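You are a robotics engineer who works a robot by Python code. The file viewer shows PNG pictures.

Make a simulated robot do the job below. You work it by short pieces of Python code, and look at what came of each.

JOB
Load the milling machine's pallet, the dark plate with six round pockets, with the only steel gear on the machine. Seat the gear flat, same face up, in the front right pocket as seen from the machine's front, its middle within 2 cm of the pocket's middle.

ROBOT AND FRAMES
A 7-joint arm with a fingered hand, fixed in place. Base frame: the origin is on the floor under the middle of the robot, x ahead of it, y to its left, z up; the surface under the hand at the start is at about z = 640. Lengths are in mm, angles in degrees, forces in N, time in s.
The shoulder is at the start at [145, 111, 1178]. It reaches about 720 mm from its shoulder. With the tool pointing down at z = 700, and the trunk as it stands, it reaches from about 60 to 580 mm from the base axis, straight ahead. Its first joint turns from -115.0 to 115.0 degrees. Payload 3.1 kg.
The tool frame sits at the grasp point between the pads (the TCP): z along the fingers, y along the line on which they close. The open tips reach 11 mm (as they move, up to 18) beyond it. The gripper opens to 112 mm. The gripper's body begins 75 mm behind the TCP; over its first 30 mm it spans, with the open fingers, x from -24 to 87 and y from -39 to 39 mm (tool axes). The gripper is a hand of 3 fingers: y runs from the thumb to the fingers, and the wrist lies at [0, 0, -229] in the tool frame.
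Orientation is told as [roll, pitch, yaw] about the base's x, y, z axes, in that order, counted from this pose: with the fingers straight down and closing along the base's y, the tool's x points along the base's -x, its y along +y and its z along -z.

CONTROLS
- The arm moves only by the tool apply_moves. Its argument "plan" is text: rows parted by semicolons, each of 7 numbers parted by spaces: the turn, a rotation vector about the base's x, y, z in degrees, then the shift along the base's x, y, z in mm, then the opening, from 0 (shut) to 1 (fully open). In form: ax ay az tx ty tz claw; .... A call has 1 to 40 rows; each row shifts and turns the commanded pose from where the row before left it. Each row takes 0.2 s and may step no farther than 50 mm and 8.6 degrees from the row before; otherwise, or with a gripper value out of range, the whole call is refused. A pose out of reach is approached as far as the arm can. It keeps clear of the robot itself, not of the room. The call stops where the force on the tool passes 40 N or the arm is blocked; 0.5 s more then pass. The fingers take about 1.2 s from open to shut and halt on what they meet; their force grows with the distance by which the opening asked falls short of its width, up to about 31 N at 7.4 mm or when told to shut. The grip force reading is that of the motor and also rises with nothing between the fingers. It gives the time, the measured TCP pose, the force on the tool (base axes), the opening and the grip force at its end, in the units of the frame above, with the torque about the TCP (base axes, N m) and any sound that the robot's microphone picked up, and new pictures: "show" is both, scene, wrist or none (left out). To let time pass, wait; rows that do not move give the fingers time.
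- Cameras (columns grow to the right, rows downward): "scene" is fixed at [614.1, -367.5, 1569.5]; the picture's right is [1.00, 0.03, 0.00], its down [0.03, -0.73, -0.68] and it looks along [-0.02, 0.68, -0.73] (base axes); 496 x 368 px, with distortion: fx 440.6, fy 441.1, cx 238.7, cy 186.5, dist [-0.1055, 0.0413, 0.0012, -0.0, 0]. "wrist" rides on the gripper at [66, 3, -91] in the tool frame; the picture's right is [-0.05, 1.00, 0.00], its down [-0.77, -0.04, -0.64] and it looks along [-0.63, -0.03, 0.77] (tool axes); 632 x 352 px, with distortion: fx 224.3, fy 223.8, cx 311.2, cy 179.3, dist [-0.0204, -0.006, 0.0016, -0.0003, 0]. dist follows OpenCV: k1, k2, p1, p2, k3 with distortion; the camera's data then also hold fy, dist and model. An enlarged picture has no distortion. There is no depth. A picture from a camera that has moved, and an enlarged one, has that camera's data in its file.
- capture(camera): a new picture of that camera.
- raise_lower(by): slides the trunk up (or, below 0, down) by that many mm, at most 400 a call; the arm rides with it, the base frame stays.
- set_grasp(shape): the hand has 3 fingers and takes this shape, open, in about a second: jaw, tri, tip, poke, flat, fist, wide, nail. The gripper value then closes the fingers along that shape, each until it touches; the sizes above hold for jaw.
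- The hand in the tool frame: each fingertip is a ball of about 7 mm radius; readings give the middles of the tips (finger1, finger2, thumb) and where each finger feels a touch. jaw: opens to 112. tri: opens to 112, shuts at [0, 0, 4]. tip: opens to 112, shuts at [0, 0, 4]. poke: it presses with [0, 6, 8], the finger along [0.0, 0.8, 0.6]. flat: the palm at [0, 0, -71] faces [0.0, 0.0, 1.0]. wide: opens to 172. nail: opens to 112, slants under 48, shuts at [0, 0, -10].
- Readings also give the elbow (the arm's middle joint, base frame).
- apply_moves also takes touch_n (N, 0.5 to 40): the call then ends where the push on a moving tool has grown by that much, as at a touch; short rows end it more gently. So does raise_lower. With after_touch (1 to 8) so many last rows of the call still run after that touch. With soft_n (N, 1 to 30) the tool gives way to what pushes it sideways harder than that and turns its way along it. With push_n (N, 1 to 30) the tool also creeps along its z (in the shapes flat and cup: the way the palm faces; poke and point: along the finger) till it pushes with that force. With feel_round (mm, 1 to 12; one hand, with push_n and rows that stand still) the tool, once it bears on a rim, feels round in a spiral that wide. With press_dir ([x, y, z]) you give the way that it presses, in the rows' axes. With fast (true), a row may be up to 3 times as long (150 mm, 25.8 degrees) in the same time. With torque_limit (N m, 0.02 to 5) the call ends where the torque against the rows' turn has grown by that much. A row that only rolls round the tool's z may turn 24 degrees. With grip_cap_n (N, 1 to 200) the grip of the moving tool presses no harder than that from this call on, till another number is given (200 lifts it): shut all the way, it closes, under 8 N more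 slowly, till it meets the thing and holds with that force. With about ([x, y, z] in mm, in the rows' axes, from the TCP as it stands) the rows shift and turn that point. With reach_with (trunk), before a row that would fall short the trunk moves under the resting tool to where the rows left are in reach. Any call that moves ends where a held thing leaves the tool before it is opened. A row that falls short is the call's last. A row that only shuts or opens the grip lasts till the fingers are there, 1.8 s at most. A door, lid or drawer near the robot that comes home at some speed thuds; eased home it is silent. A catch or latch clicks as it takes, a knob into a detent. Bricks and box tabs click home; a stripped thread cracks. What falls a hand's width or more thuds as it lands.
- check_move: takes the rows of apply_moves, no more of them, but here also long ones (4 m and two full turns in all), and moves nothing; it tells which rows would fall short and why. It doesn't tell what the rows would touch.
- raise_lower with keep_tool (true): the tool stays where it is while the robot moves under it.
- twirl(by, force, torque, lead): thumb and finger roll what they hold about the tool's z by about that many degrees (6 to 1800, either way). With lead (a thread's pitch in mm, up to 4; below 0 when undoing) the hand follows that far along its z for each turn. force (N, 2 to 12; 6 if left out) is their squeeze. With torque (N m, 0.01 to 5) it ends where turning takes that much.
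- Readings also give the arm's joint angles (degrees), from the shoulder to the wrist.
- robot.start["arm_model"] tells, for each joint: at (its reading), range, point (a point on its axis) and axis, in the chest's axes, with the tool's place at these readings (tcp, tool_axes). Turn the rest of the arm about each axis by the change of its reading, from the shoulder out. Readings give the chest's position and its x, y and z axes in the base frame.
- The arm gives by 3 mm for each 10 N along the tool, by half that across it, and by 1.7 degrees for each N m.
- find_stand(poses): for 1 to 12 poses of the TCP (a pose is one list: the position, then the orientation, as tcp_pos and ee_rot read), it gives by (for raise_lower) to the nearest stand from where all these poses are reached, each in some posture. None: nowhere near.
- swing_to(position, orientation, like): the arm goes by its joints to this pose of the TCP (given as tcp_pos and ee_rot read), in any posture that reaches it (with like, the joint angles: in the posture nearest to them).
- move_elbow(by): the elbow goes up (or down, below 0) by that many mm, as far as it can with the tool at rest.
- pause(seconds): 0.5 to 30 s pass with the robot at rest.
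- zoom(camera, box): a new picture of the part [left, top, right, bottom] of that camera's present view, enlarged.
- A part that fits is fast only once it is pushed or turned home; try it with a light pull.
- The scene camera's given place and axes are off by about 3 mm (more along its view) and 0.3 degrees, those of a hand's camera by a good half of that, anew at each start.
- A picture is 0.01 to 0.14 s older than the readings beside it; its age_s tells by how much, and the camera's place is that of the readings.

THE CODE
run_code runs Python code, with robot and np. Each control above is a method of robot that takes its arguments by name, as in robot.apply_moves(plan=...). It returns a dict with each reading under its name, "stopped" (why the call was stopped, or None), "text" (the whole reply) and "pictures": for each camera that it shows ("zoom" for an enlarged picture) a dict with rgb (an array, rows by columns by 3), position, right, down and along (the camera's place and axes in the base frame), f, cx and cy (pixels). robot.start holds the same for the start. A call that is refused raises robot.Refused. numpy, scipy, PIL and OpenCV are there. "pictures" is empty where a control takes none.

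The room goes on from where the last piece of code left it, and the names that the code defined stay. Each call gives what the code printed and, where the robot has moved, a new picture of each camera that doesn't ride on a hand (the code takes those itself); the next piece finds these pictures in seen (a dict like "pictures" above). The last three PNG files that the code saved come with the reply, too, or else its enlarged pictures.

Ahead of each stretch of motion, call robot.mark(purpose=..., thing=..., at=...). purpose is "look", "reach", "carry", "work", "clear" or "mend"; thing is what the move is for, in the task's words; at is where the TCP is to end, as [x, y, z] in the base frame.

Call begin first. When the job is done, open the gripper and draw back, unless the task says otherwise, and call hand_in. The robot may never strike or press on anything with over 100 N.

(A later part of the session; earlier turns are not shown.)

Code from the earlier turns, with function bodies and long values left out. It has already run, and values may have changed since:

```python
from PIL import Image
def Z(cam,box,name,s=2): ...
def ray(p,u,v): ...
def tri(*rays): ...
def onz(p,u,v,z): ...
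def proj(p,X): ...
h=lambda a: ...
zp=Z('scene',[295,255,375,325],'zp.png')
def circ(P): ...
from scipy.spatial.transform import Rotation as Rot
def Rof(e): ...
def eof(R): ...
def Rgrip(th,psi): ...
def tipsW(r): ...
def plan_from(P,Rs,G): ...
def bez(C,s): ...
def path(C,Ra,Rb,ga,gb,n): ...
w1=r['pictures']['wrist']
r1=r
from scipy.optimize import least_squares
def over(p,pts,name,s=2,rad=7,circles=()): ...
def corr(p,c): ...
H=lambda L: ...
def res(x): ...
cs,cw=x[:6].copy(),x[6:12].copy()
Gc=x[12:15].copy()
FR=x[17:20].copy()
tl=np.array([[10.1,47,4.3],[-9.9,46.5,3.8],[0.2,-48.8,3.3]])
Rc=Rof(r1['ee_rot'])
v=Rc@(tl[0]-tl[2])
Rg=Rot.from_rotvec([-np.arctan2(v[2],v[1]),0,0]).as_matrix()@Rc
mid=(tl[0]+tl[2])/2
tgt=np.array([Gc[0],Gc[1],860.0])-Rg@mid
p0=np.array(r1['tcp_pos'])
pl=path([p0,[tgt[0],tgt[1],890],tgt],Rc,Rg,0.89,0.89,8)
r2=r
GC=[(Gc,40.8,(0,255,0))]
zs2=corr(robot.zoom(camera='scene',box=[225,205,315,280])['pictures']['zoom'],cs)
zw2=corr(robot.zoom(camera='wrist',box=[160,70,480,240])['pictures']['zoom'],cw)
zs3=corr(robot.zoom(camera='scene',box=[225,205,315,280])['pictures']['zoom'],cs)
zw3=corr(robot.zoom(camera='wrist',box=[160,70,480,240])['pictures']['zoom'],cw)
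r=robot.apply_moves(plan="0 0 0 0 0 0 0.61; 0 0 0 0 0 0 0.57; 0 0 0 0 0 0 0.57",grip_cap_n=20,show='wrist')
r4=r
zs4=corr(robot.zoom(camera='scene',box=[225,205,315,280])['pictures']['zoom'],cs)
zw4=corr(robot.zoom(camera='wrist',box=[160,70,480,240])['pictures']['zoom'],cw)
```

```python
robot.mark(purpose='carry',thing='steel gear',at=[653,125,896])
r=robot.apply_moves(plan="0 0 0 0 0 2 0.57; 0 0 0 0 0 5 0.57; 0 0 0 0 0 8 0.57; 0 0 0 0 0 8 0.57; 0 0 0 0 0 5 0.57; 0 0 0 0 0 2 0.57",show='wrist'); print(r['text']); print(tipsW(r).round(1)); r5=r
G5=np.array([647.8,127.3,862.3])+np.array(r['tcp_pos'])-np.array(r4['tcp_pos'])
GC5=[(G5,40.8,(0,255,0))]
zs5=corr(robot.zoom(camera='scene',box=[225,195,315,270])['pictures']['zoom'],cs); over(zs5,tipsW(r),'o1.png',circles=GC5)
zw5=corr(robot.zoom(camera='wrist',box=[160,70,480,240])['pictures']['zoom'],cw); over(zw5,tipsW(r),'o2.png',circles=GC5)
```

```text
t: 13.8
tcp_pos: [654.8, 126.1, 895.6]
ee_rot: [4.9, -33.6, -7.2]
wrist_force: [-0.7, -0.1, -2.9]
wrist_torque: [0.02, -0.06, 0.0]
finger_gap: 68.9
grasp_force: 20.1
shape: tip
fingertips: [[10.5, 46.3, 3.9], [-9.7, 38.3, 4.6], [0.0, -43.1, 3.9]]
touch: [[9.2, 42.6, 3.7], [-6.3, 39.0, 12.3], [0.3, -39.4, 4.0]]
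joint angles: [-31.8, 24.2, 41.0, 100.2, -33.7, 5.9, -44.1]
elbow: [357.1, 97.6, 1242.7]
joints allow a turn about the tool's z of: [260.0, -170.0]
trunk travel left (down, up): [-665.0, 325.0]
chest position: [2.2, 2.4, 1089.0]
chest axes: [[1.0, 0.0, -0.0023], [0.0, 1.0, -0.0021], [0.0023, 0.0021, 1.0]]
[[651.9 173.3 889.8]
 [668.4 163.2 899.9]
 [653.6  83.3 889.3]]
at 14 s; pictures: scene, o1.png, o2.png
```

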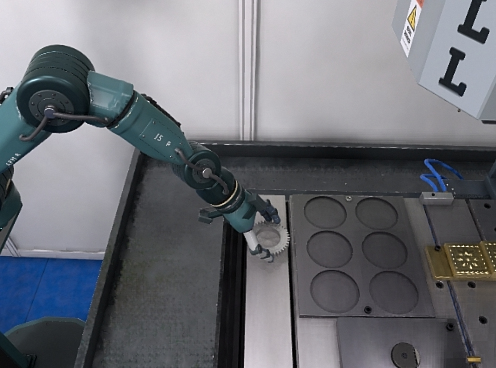

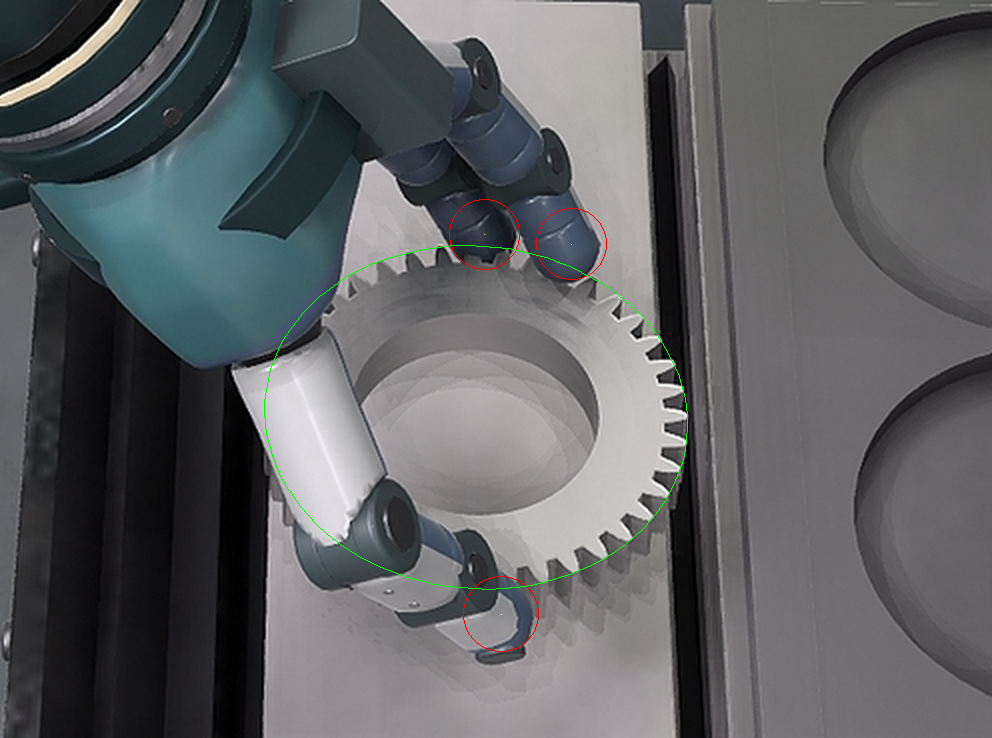

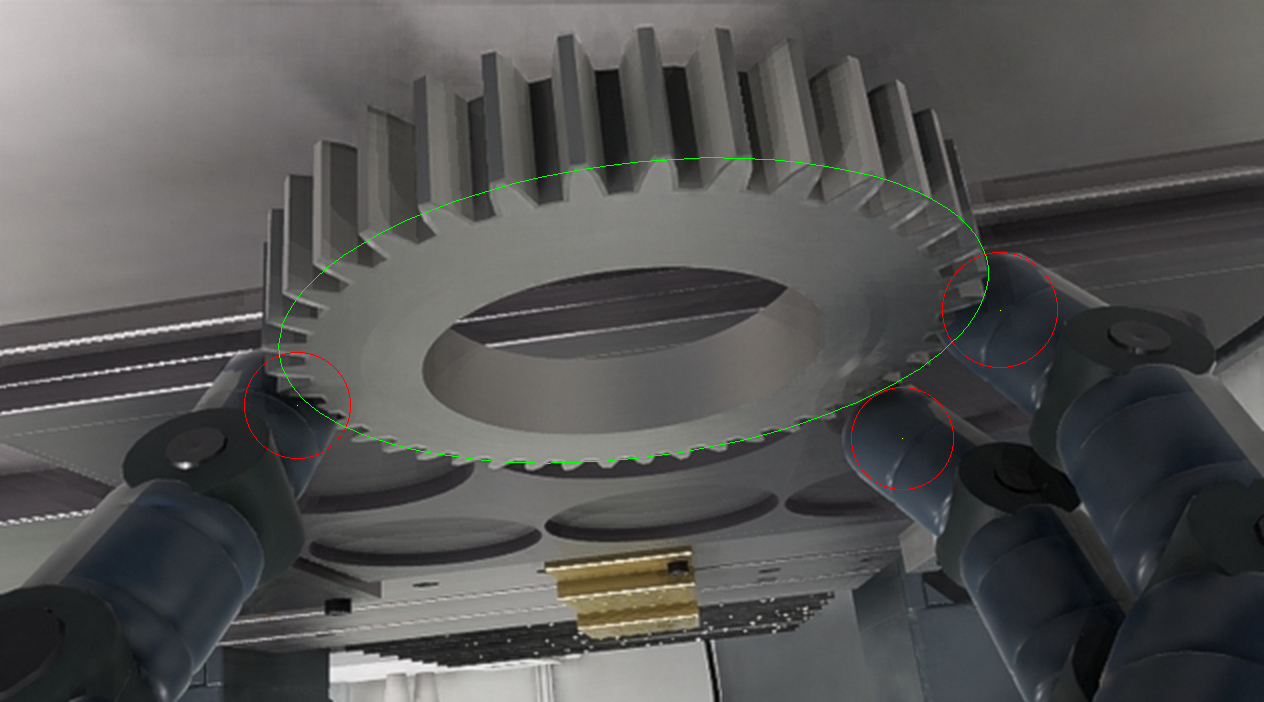

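```python
zpc=corr(zp,cs)
zw6=corr(robot.zoom(camera='wrist',box=[60,170,220,260])['pictures']['zoom'],cw); over(zw6,[],'o1.png',circles=[(FR,44.5,(0,255,0))])
w1c=corr(w1,cw)
im=Image.fromarray(w1['rgb'][150:230,60:280]).resize((1320,480),Image.BICUBIC); im.save('o2.png')
zs6=corr(robot.zoom(camera='scene',box=[300,280,480,368])['pictures']['zoom'],cs); over(zs6,[],'o3.png',circles=[(FR,44.5,(0,255,0))])
# front top edge of the plate: point in the scene, edge line in the wrist picture
for z in (862,866,870,874):
    print(z,onz(zpc,h(521),h(665),z),onz(zpc,h(545),h(650),z),onz(w1c,h(176),h(393),z),onz(w1c,h(320),h(374),z),onz(w1c,h(510),h(420),z))
```

```text
862 [768.97 -21.28 862.  ] [773.3  -18.49 862.  ] [ 770.95 -166.3   862.  ] [768.52 -65.09 862.  ] [973.02 -25.67 862.  ]
866 [768.08 -23.25 866.  ] [772.39 -20.47 866.  ] [ 759.61 -151.55  866.  ] [757.29 -55.32 866.  ] [951.73 -17.85 866.  ]
870 [767.2  -25.21 870.  ] [771.48 -22.45 870.  ] [ 748.26 -136.8   870.  ] [746.06 -45.56 870.  ] [930.43 -10.02 870.  ]
874 [766.32 -27.17 874.  ] [770.57 -24.43 874.  ] [ 736.91 -122.05  874.  ] [734.83 -35.79 874.  ] [909.13  -2.2  874.  ]
at 14 s; pictures: o1.png, o2.png, o3.png
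```

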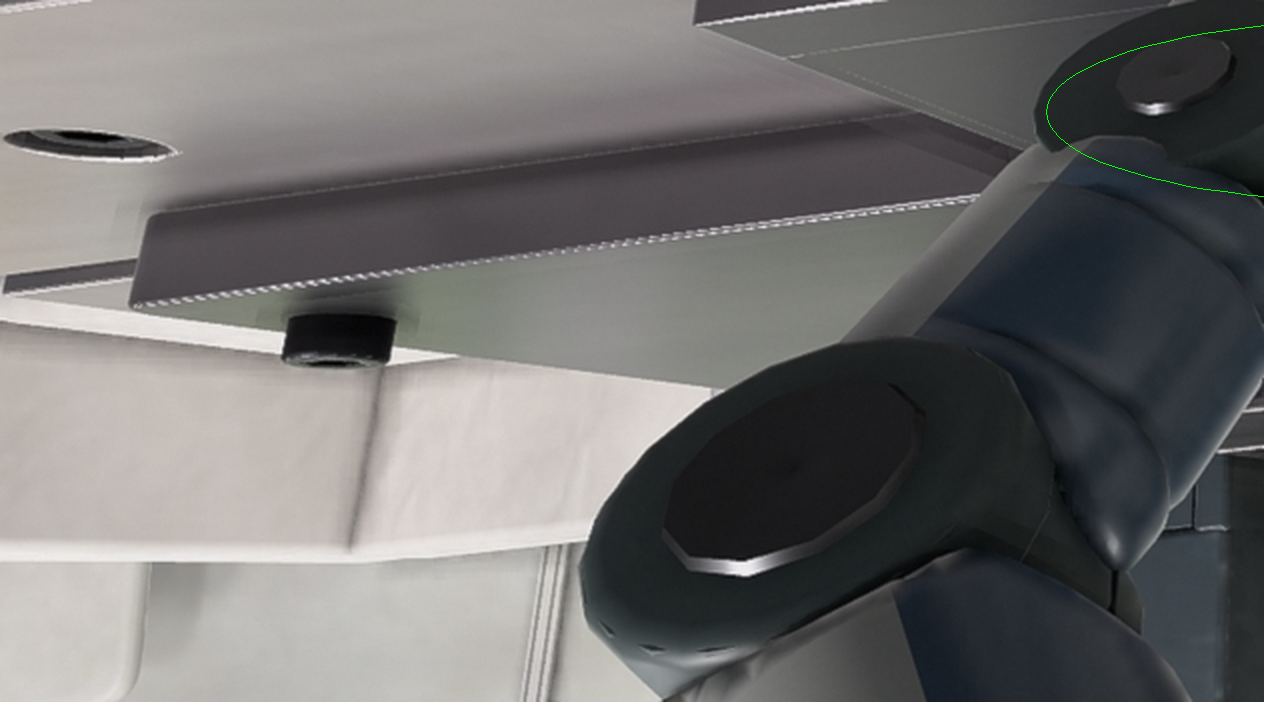

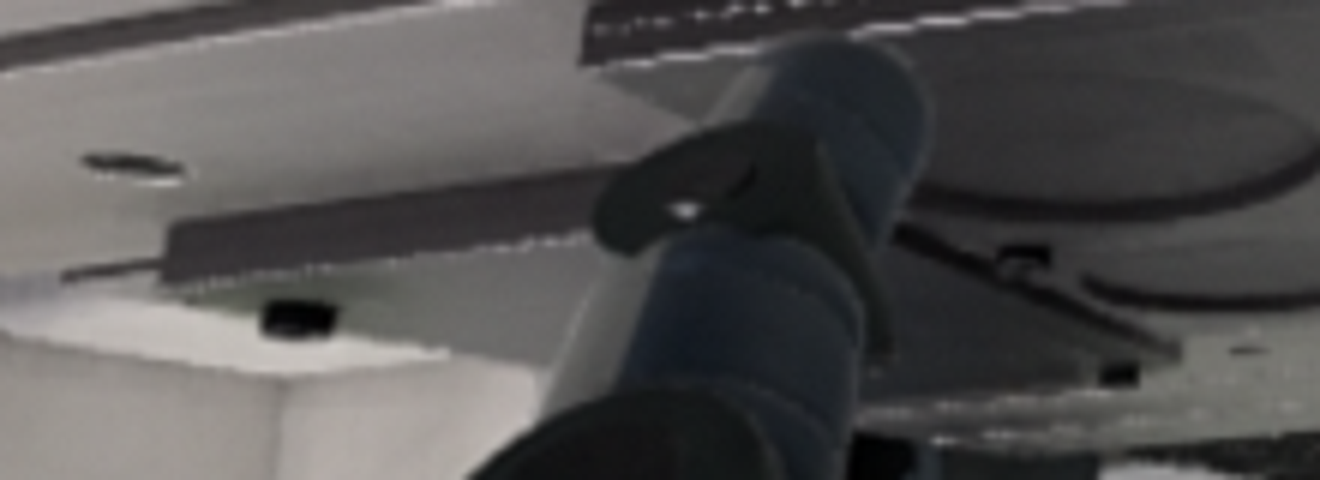

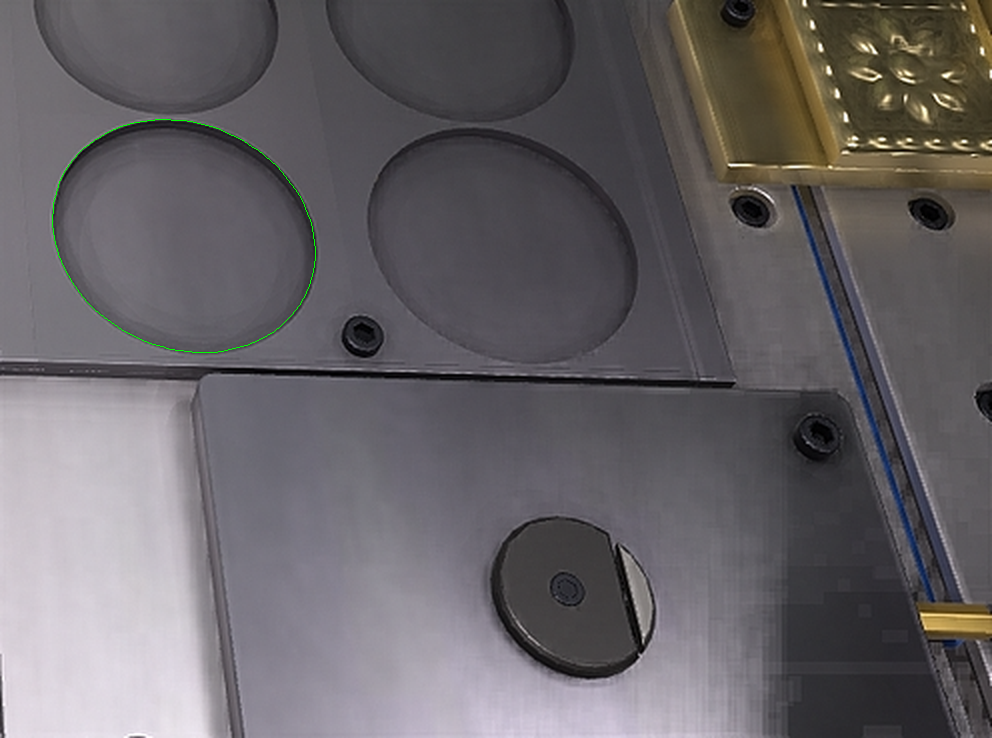

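```python
R5=Rof(r5['ee_rot']); p5=np.array(r5['tcp_pos'])
gt=R5.T@(np.array([649.7,127.0,891.6])-p5)   # gear's top middle in the tool frame
Rp=Rot.from_euler('z',-14,degrees=True).as_matrix()@Rot.from_euler('y',0.4,degrees=True).as_matrix()@R5
tg=np.array([FR[0],FR[1],861.5+12+10])-Rp@gt; print(tg)
pl=path([p5,[700,95,903],[tg[0],tg[1],903],tg],R5,Rp,0.57,0.57,13)
c=robot.check_move(plan=pl+'; 0 0 0 0 0 -15 0.57; 0 0 0 3 0 0 0.57'); print(c['text'])
if 'every row is in reach' in c['text']:
    robot.mark(purpose='carry',thing='steel gear',at=(tg-[0,0,12]).round(1).tolist())
    r=robot.apply_moves(plan=pl,show='wrist'); print(r['text']); print(tipsW(r).round(1)); r6=r
    G6=np.array(r['tcp_pos'])+Rof(r['ee_rot'])@gt; print('gear',G6)
    CC=[(G6,40.8,(0,255,0)),(FR,44.5,(255,255,0))]
    zs7=corr(robot.zoom(camera='scene',box=[290,245,385,325])['pictures']['zoom'],cs); over(zs7,tipsW(r),'o1.png',circles=CC)
    zw7=corr(robot.zoom(camera='wrist',box=[160,50,480,230])['pictures']['zoom'],cw); over(zw7,tipsW(r),'o2.png',circles=CC)
```

```text
[774.42  31.66 887.46]
every row is in reach
fingertips at the last pose, as now bent (base frame): [[785.0, 77.0, 867.0], [799.0, 63.0, 877.0], [765.0, -10.0, 867.0]]
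t: 17.4
tcp_pos: [772.7, 30.8, 888.4]
ee_rot: [4.4, -33.2, -20.6]
wrist_force: [-0.3, 0.8, -3.0]
wrist_torque: [-0.02, -0.02, -0.01]
finger_gap: 68.9
grasp_force: 20.2
shape: tip
fingertips: [[10.5, 46.3, 3.9], [-9.7, 38.3, 4.6], [0.0, -43.1, 3.9]]
touch: [[8.8, 41.4, 3.5], [-5.8, 38.6, 12.3], [-0.3, -38.8, 4.0]]
joint angles: [-8.9, 4.4, 67.3, 48.2, -17.2, 33.1, -54.3]
elbow: [431.6, 39.6, 1146.8]
joints allow a turn about the tool's z of: [240.0, -120.0]
trunk travel left (down, up): [-665.0, 325.0]
chest position: [3.6, 0.4, 1089.3]
chest axes: [[1.0, 0.0, -0.0029], [0.0, 1.0, -0.0015], [0.0029, 0.0015, 1.0]]
[[781.   77.3 882.4]
 [794.7  63.7 892.3]
 [761.4 -10.5 882.4]]
gear [767.92  32.86 884.43]
at 17 s; pictures: scene, o1.png, o2.png
```

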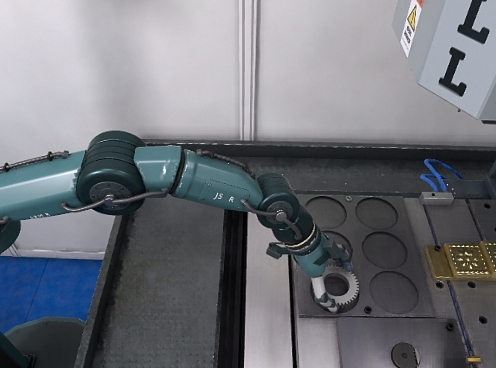

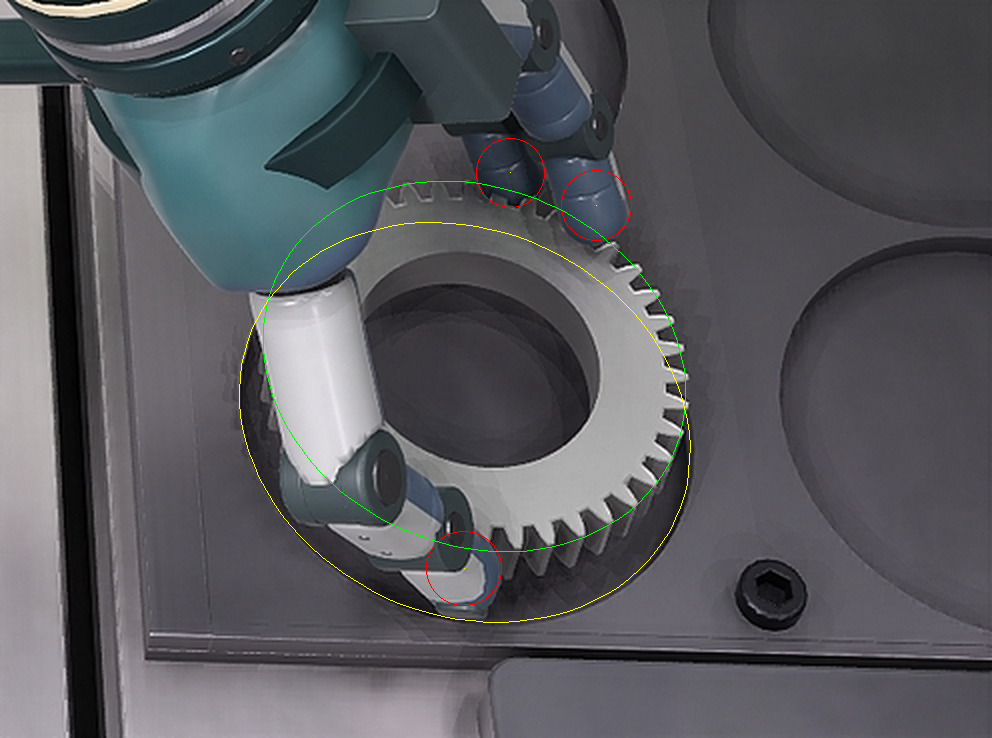

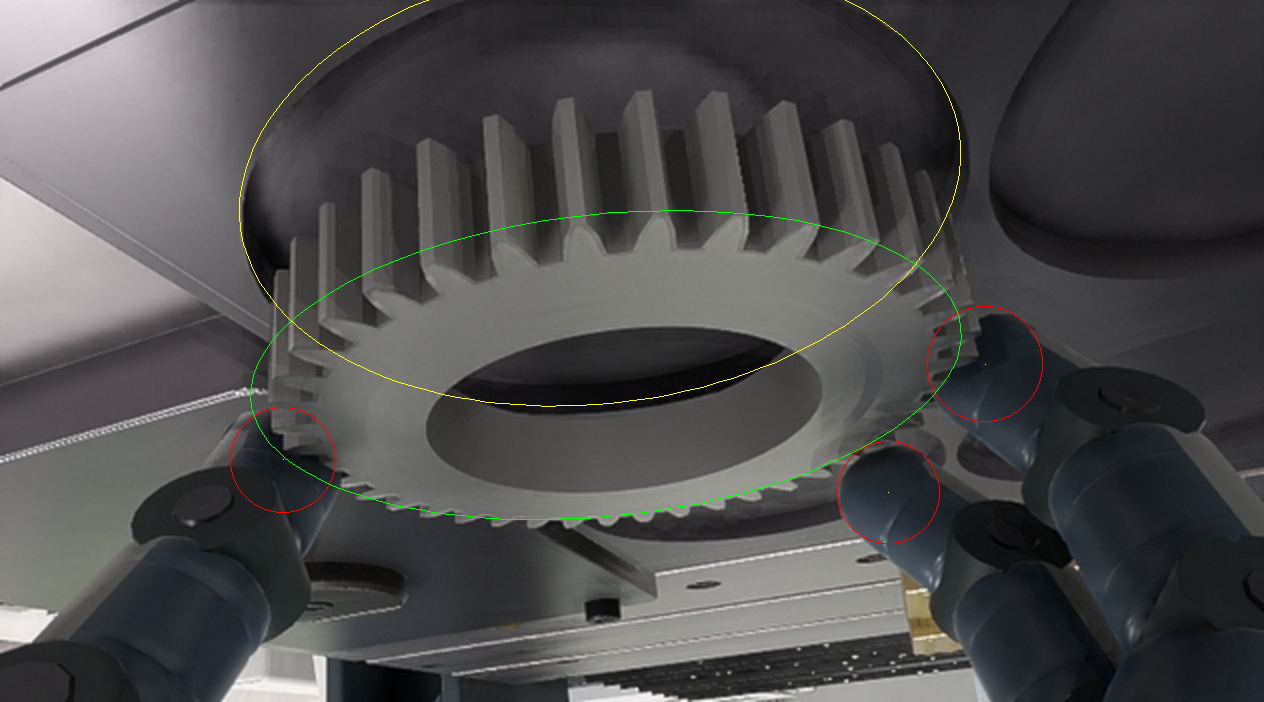

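```python
robot.mark(purpose='carry',thing='steel gear',at=[774.5,31.3,874])
rows=["0 0 0 0.9 0.3 -3 0.57","0 0 0 0.9 0.2 -4 0.57","0 0 0 0 0 -2.5 0.57"]+["0 0 0 0 0 -1.1 0.57"]*7
r=robot.apply_moves(plan='; '.join(rows),touch_n=2.5,show='wrist'); print(r['text']); print(tipsW(r).round(1)); r7=r
G7=np.array(r['tcp_pos'])+Rof(r['ee_rot'])@gt; print('gear',G7)
CC=[(G7,40.8,(0,255,0)),(FR,44.5,(255,255,0))]
zs8=corr(robot.zoom(camera='scene',box=[290,250,385,330])['pictures']['zoom'],cs); over(zs8,tipsW(r),'o1.png',circles=CC)
zw8=corr(robot.zoom(camera='wrist',box=[160,50,480,230])['pictures']['zoom'],cw); over(zw8,[],'o2.png')
```

```text
t: 19.7
tcp_pos: [774.7, 29.9, 874.3]
ee_rot: [4.5, -33.2, -20.6]
wrist_force: [0.5, 0.0, -2.6]
wrist_torque: [0.03, -0.03, 0.02]
finger_gap: 68.2
grasp_force: 19.3
shape: tip
fingertips: [[10.5, 46.3, 3.9], [-10.0, 37.9, 3.6], [0.0, -43.1, 3.9]]
touch: [[8.9, 42.6, 4.4], [-6.0, 38.9, 11.2], [1.9, -38.8, 3.0]]
joint angles: [-8.5, 4.1, 70.1, 45.8, -17.2, 32.7, -54.3]
elbow: [431.3, 40.3, 1135.4]
joints allow a turn about the tool's z of: [240.0, -120.0]
trunk travel left (down, up): [-665.0, 325.0]
chest position: [3.5, 0.3, 1089.2]
chest axes: [[1.0, 0.0, -0.0028], [0.0, 1.0, -0.0014], [0.0028, 0.0014, 1.0]]
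stopped in row 9: the force on the tool changed by as much as was asked; the commanded pose now lies on the row's line, as far along as the tool got
[[783.   76.4 868.3]
 [796.2  62.5 879.3]
 [763.4 -11.4 868.2]]
gear [769.92  31.96 870.33]
at 20 s; pictures: scene, o1.png, o2.png
```

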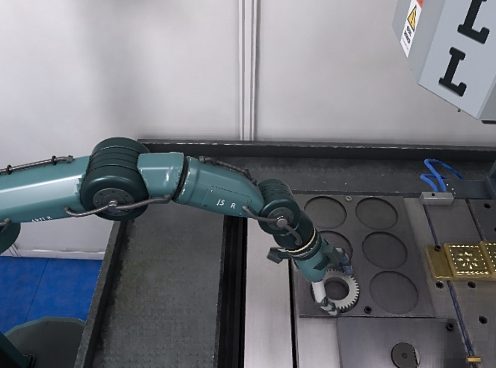

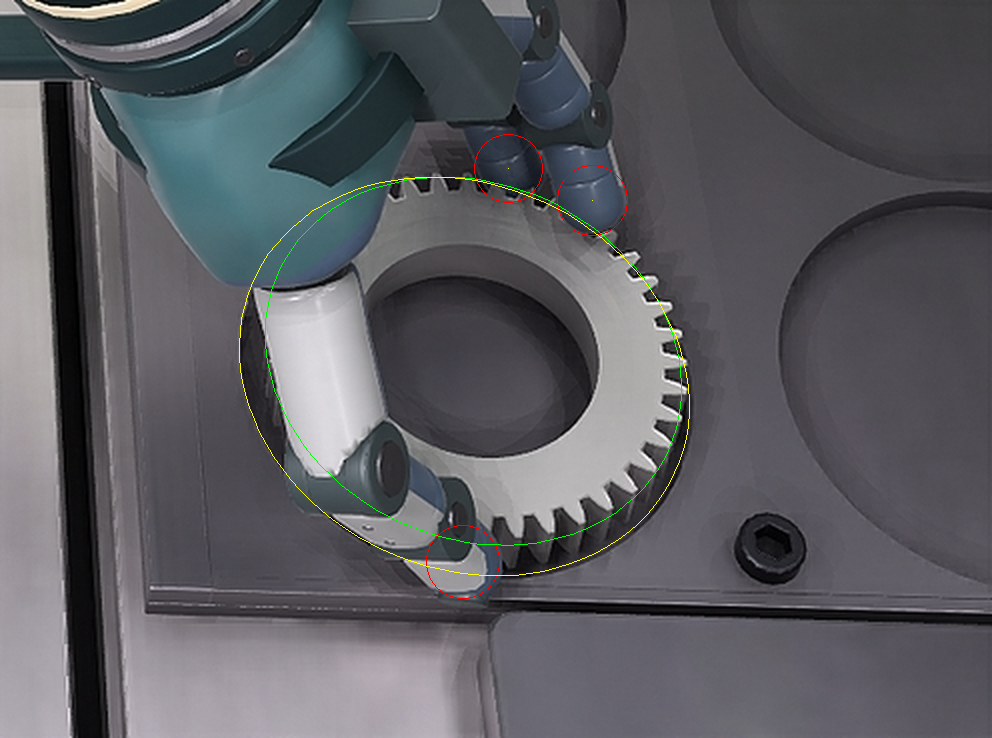

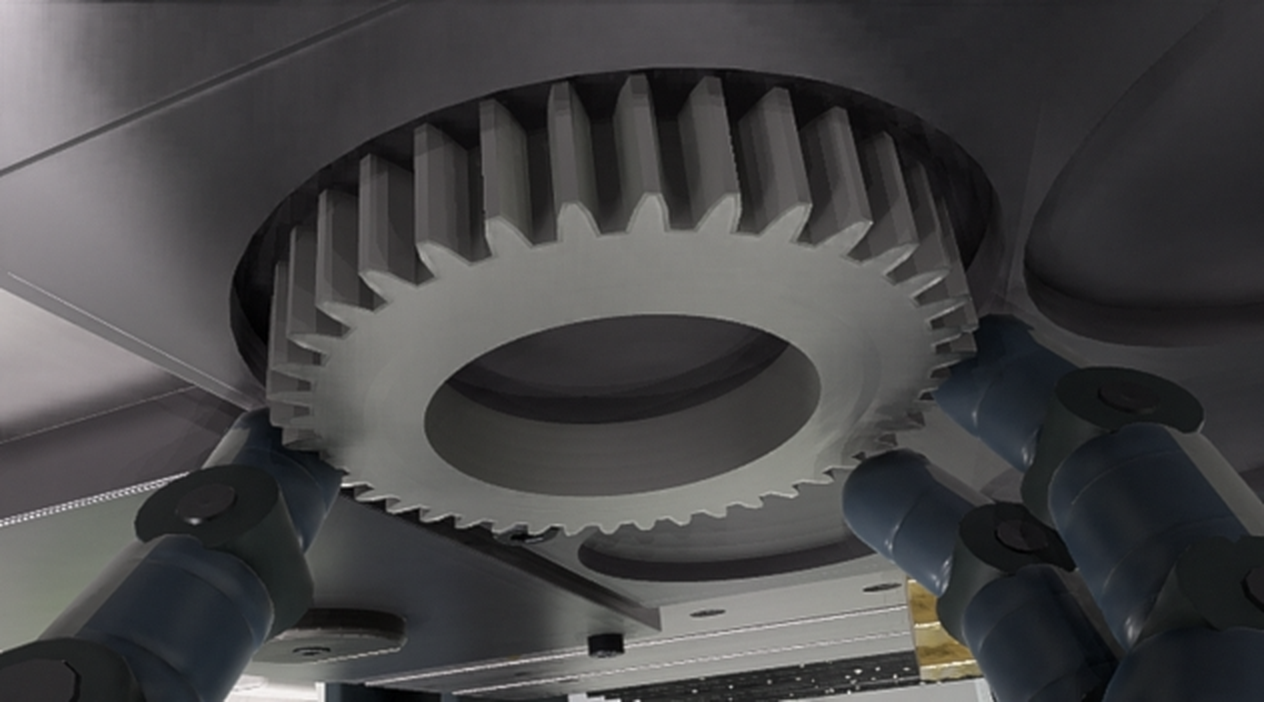

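```python
def onplane(p,u,v,c,n):
    o,d=ray(p,u,v); return o+d*((c-o)@n)/(d@n)
def fitc(obs,c0,tilt=True):
    def f(x):
        n=np.array([x[3],x[4],1.]);n/=np.linalg.norm(n);R=[]
        for p,pts,rr in obs: R+=[np.linalg.norm(onplane(p,h(u),h(v),x[:3],n)-x[:3])-rr for u,v in pts]
        return np.r_[R,x[3:]*(0.5 if tilt else 500)]
    S=least_squares(f,np.r_[c0,0,0]); return S.x[:3],np.degrees(S.x[3:]),np.abs(S.fun).max()
gw=[(652,195),(572,204),(730,195),(495,220),(802,207),(422,242),(864,222),(364,273),(912,246),(319,307),(945,274),(290,342),(273,378),(272,411),(283,441),(563,535),(600,534),(640,530),(682,523),(721,516),(757,507),(495,532),(430,521),(975,331)]
bw=[(425,420),(821,388),(665,314),(570,496),(480,355),(780,335),(460,470),(740,463)]
gs=[(686,389),(685,362),(681,332),(672,305),(657,279),(637,254),(615,232),(666,467),(651,489),(631,507),(606,521),(579,531),(548,535),(516,533),(438,173),(408,177)]
bs=[(599,360),(485,458),(460,244),(560,283),(570,427),(410,253),(420,444)]
print('gear wrist',fitc([(zw8,gw,40.8),(zw8,bw,23.9)],G7))
print('gear both',fitc([(zw8,gw,40.8),(zw8,bw,23.9),(zs8,gs,40.8),(zs8,bs,23.9)],G7))
pw=[(230,298),(1000,215),(665,68),(400,121),(300,190),(870,98),(960,150),(245,362),(600,423),(500,413),(720,397)]
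print('pocket wrist',fitc([(zw8,pw[:8],44.5)],FR,False))
print(robot.capture(camera='wrist')['pictures']['wrist']['position'],zw8['position'])
zs9=corr(robot.zoom(camera='scene',box=[322,262,372,322])['pictures']['zoom'],cs); over(zs9,[],'o1.png')
zw9=corr(robot.zoom(camera='wrist',box=[255,120,385,195])['pictures']['zoom'],cw); over(zw9,[],'o2.png')
```

```text
gear wrist (array([770.29,  32.58, 871.02]), array([-3.28,  0.99]), np.float64(0.8722435807342173))
gear both (array([770.72,  32.49, 870.86]), array([-3.41,  0.83]), np.float64(1.5078221955090143))
pocket wrist (array([768.32,  33.5 , 862.01]), array([-0.,  0.]), np.float64(0.35698991535476665))
[674.8  62.4 915.2] [676.08  60.08 912.19]
at 20 s; pictures: o1.png, o2.png
```

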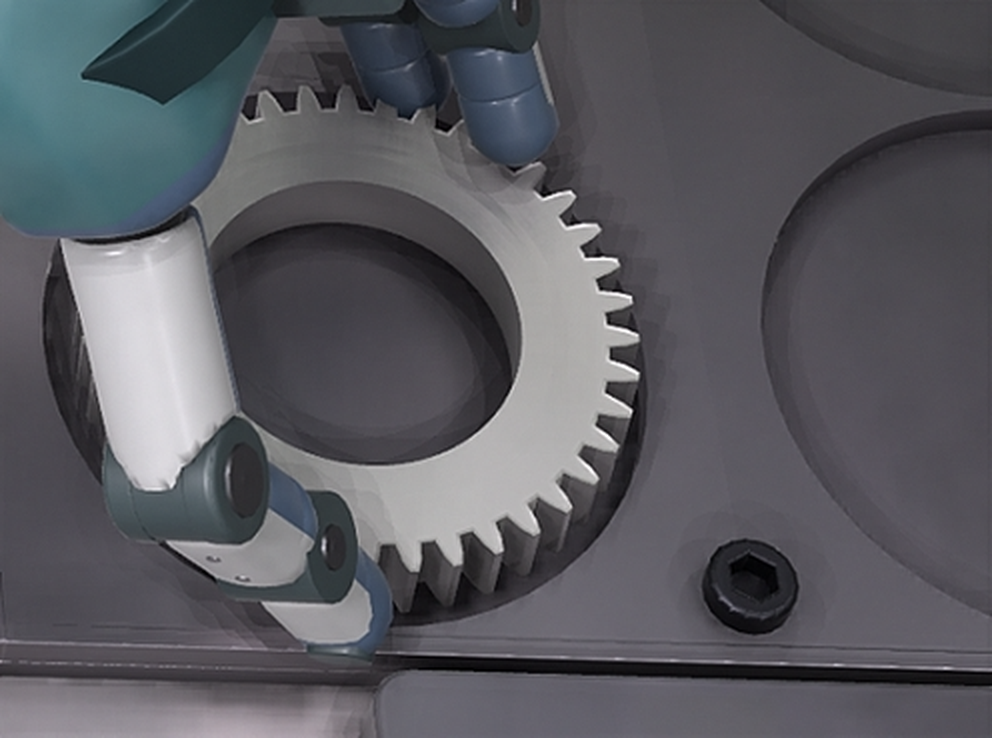

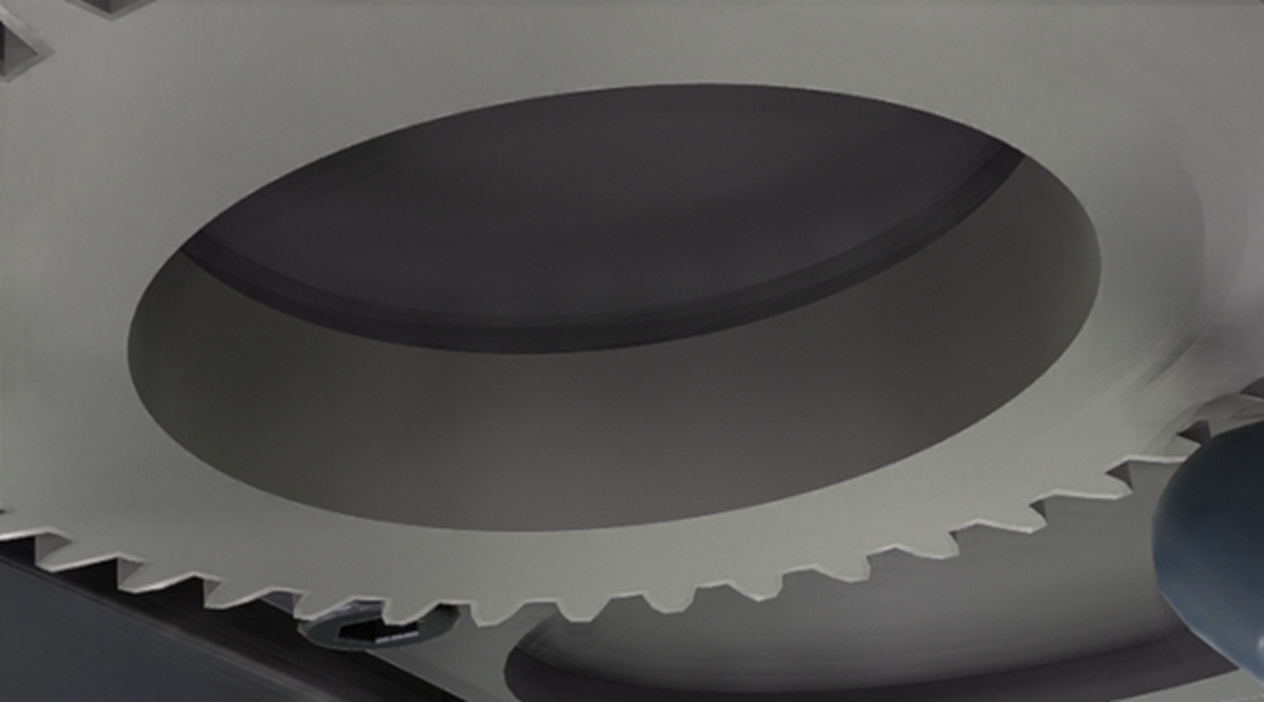

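```python
robot.mark(purpose='carry',thing='steel gear',at=[772.5,31.3,874.3])
r=robot.apply_moves(plan="0 0 0 -1.1 0.7 0 0.57; 0 0 0 -1.1 0.7 0 0.57",touch_n=5); print(r['text'])
if r['stopped'] is None:
    robot.mark(purpose='clear',thing='steel gear',at=r['tcp_pos'])
    r=robot.apply_moves(plan="0 0 0 0 0 0 0.62; 0 0 0 0 0 0 0.66; 0 0 0 0 0 0 0.70; 0 0 0 0 0 0 0.74; 0 0 0 0 0 0 0.78",show='wrist'); print(r['text'])
r8=r
zs10=corr(robot.zoom(camera='scene',box=[290,250,385,330])['pictures']['zoom'],cs); over(zs10,[],'o1.png')
zw10=corr(robot.zoom(camera='wrist',box=[160,50,480,230])['pictures']['zoom'],cw); over(zw10,[],'o2.png')
```

```text
t: 20.6
tcp_pos: [773.9, 31.3, 876.0]
ee_rot: [4.4, -33.4, -20.5]
wrist_force: [1.4, -1.4, -3.1]
wrist_torque: [-0.01, 0.0, 0.04]
finger_gap: 68.1
grasp_force: 19.2
shape: tip
fingertips: [[10.5, 44.8, 3.6], [-9.7, 37.0, 3.7], [0.0, -44.3, 3.6]]
touch: [[8.7, 42.1, 3.6], [-6.0, 38.5, 11.0], [1.1, -40.0, 4.3]]
joint angles: [-9.0, 4.5, 68.9, 48.2, -18.1, 31.6, -53.5]
elbow: [430.2, 38.8, 1142.9]
joints allow a turn about the tool's z of: [240.0, -120.0]
trunk travel left (down, up): [-665.0, 325.0]
chest position: [3.9, -0.1, 1089.2]
chest axes: [[1.0, -0.0002, -0.0031], [0.0002, 1.0, -0.001], [0.0031, 0.001, 1.0]]
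t: 22.7
tcp_pos: [771.2, 32.1, 875.9]
ee_rot: [4.4, -33.3, -20.5]
wrist_force: [-0.5, -0.2, -0.3]
mean force: [0.03, -0.4, -0.45]
wrist_torque: [-0.01, 0.0, 0.0]
finger_gap: 86.0
grasp_force: 0.2
shape: tip
fingertips: [[9.7, 50.6, 4.5], [-9.9, 50.5, 4.3], [-0.6, -50.9, 4.6]]
joint angles: [-9.0, 4.5, 69.0, 48.0, -17.9, 31.7, -53.4]
elbow: [429.5, 41.2, 1140.7]
joints allow a turn about the tool's z of: [240.0, -120.0]
trunk travel left (down, up): [-665.0, 325.0]
chest position: [3.2, 0.4, 1089.3]
chest axes: [[1.0, 0.0, -0.0024], [0.0, 1.0, -0.0014], [0.0024, 0.0014, 1.0]]
at 23 s; pictures: scene, o1.png, o2.png
```

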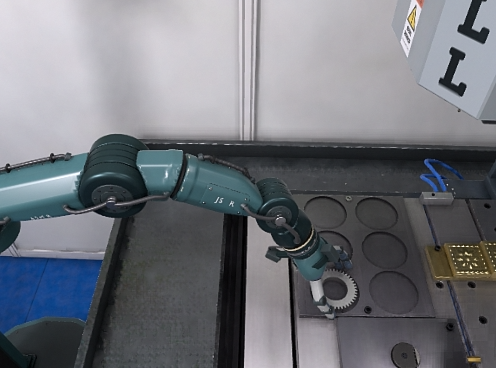

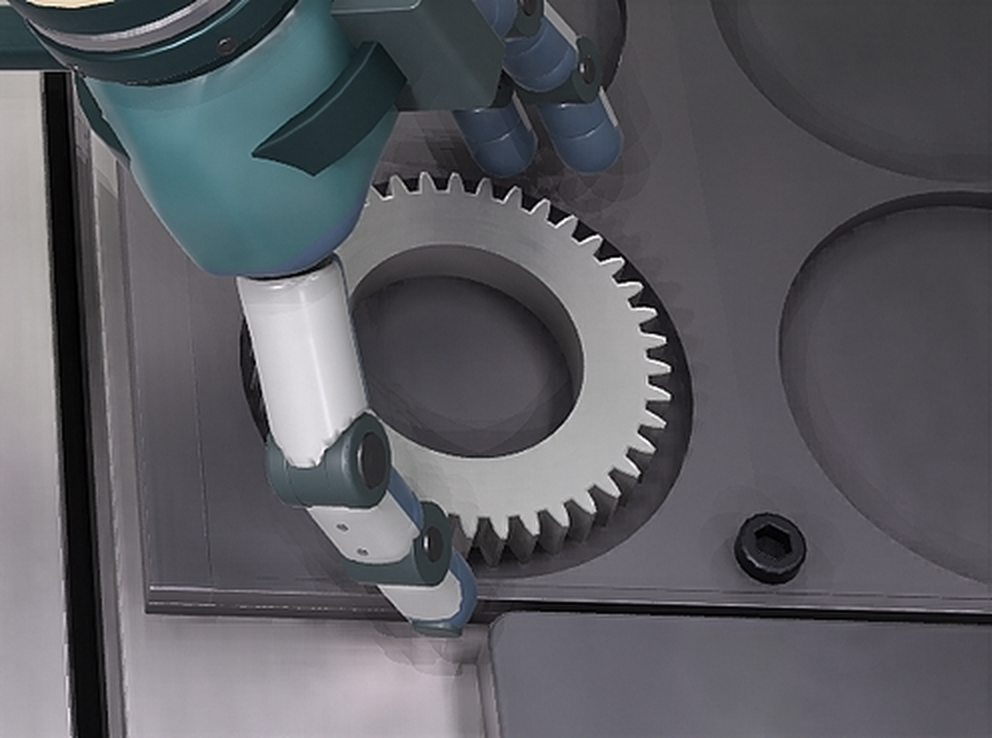

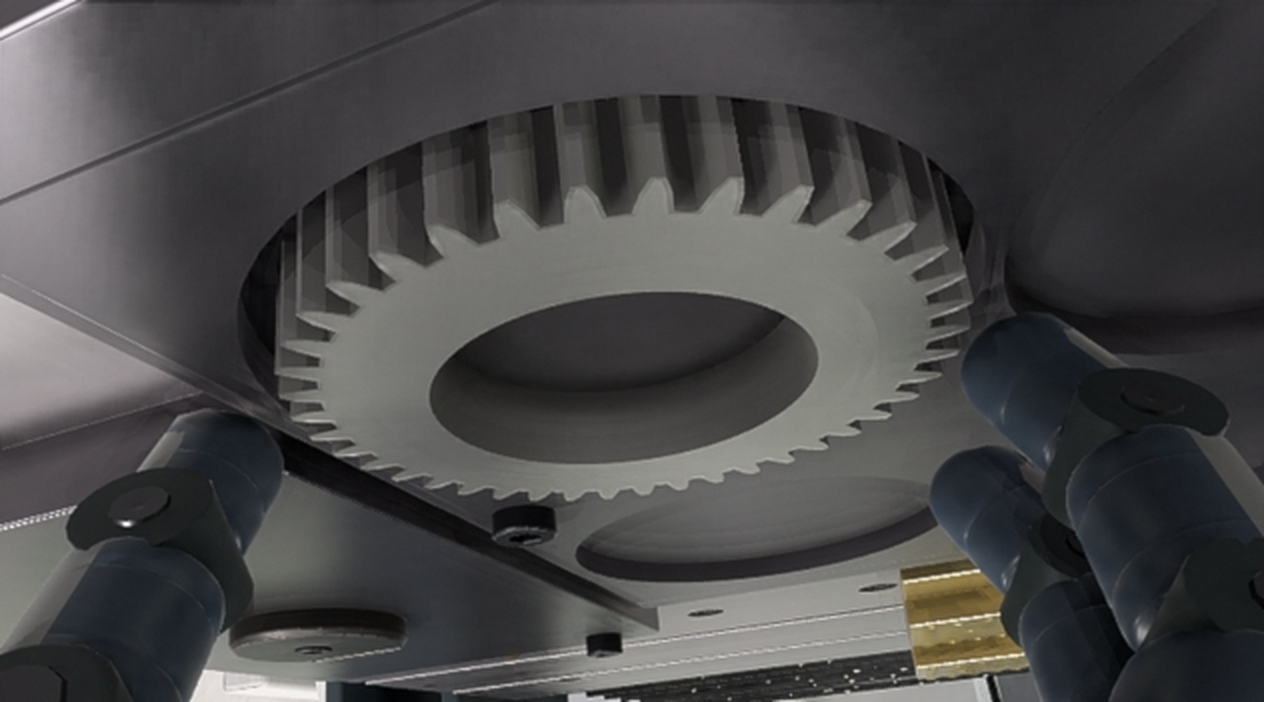

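```python
gw=[(657,179),(578,186),(735,179),(502,202),(805,187),(432,226),(864,202),(373,255),(911,224),(328,287),(947,249),(298,319),(966,277),(281,349),(277,376),(281,399),(969,305),(572,500),(608,499),(645,496),(682,490),(718,483),(754,474),(498,498),(430,487)]
bw=[(430,396),(818,358),(660,292),(575,463),(485,330),(780,313),(465,442),(740,431)]
pw=[(237,308),(665,95),(400,149),(300,207),(870,122),(945,172),(255,378)]
g=fitc([(zw10,gw,40.8),(zw10,bw,23.9)],G7); print('gear',g); print('pocket',fitc([(zw10,pw,44.5)],FR,False))
if np.abs(g[1]).max()<2:
    p8=np.array(r8['tcp_pos']); R8=Rof(r8['ee_rot']); end=np.array([610,95,1010.])
    robot.mark(purpose='clear',thing='steel gear',at=end.tolist())
    n=12; S=0.5-0.5*np.cos(np.pi*np.arange(n+1)/n); P=[bez([p8,p8+[-8,2,80],end],s) for s in S]
    pl=plan_from(P,[R8]*(n+1),[0.78+0.22*np.clip((p[2]-p8[2]-12)/60,0,1) for p in P])
    r=robot.apply_moves(plan=pl,show='wrist'); print(r['text'])
    zs11=corr(robot.zoom(camera='scene',box=[290,250,385,330])['pictures']['zoom'],cs); over(zs11,[],'o1.png')
    over(r['pictures']['wrist'],[],'o2.png')
```

```text
gear (array([768.64,  35.55, 866.95]), array([-0.35, -0.05]), np.float64(1.1572191869049533))
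pocket (array([768.39,  34.76, 861.82]), array([0., 0.]), np.float64(0.31527364339935815))
t: 26.2
tcp_pos: [613.2, 95.6, 1007.3]
ee_rot: [4.3, -33.3, -20.5]
wrist_force: [0.4, 0.4, 0.3]
wrist_torque: [-0.01, -0.04, 0.03]
finger_gap: 111.3
grasp_force: 0.1
shape: tip
fingertips: [[10.2, 62.8, 4.1], [-9.9, 62.8, 4.5], [0.3, -63.7, 3.9]]
joint angles: [-25.2, 13.7, 17.1, 108.1, -30.1, 26.6, -35.4]
elbow: [284.8, 81.6, 1300.9]
joints allow a turn about the tool's z of: [240.0, -150.0]
trunk travel left (down, up): [-665.0, 325.0]
chest position: [1.5, 2.2, 1088.1]
chest axes: [[1.0, 0.0, -0.0016], [0.0, 1.0, -0.0019], [0.0016, 0.0019, 1.0]]
at 26 s; pictures: scene, o1.png, o2.png
```

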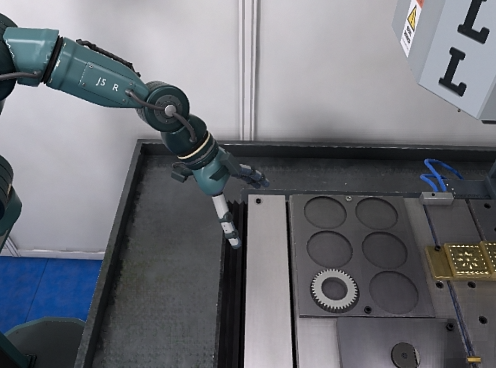

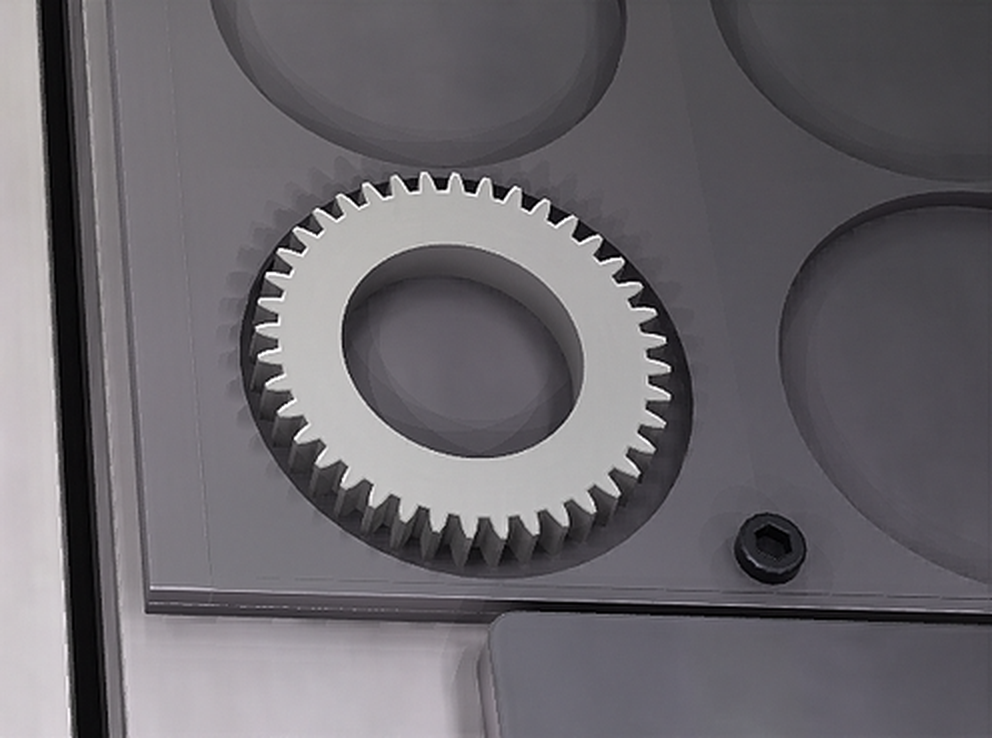

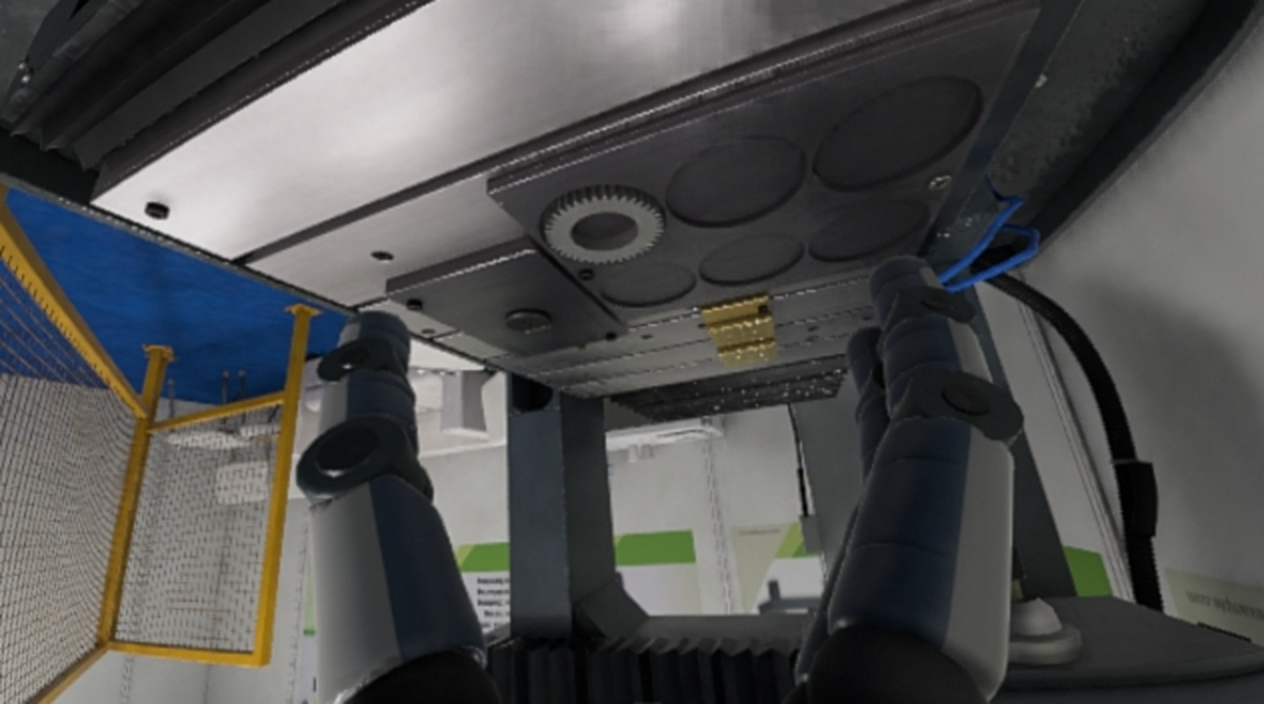

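Request:
hand_in()

```text
Handed in.
```

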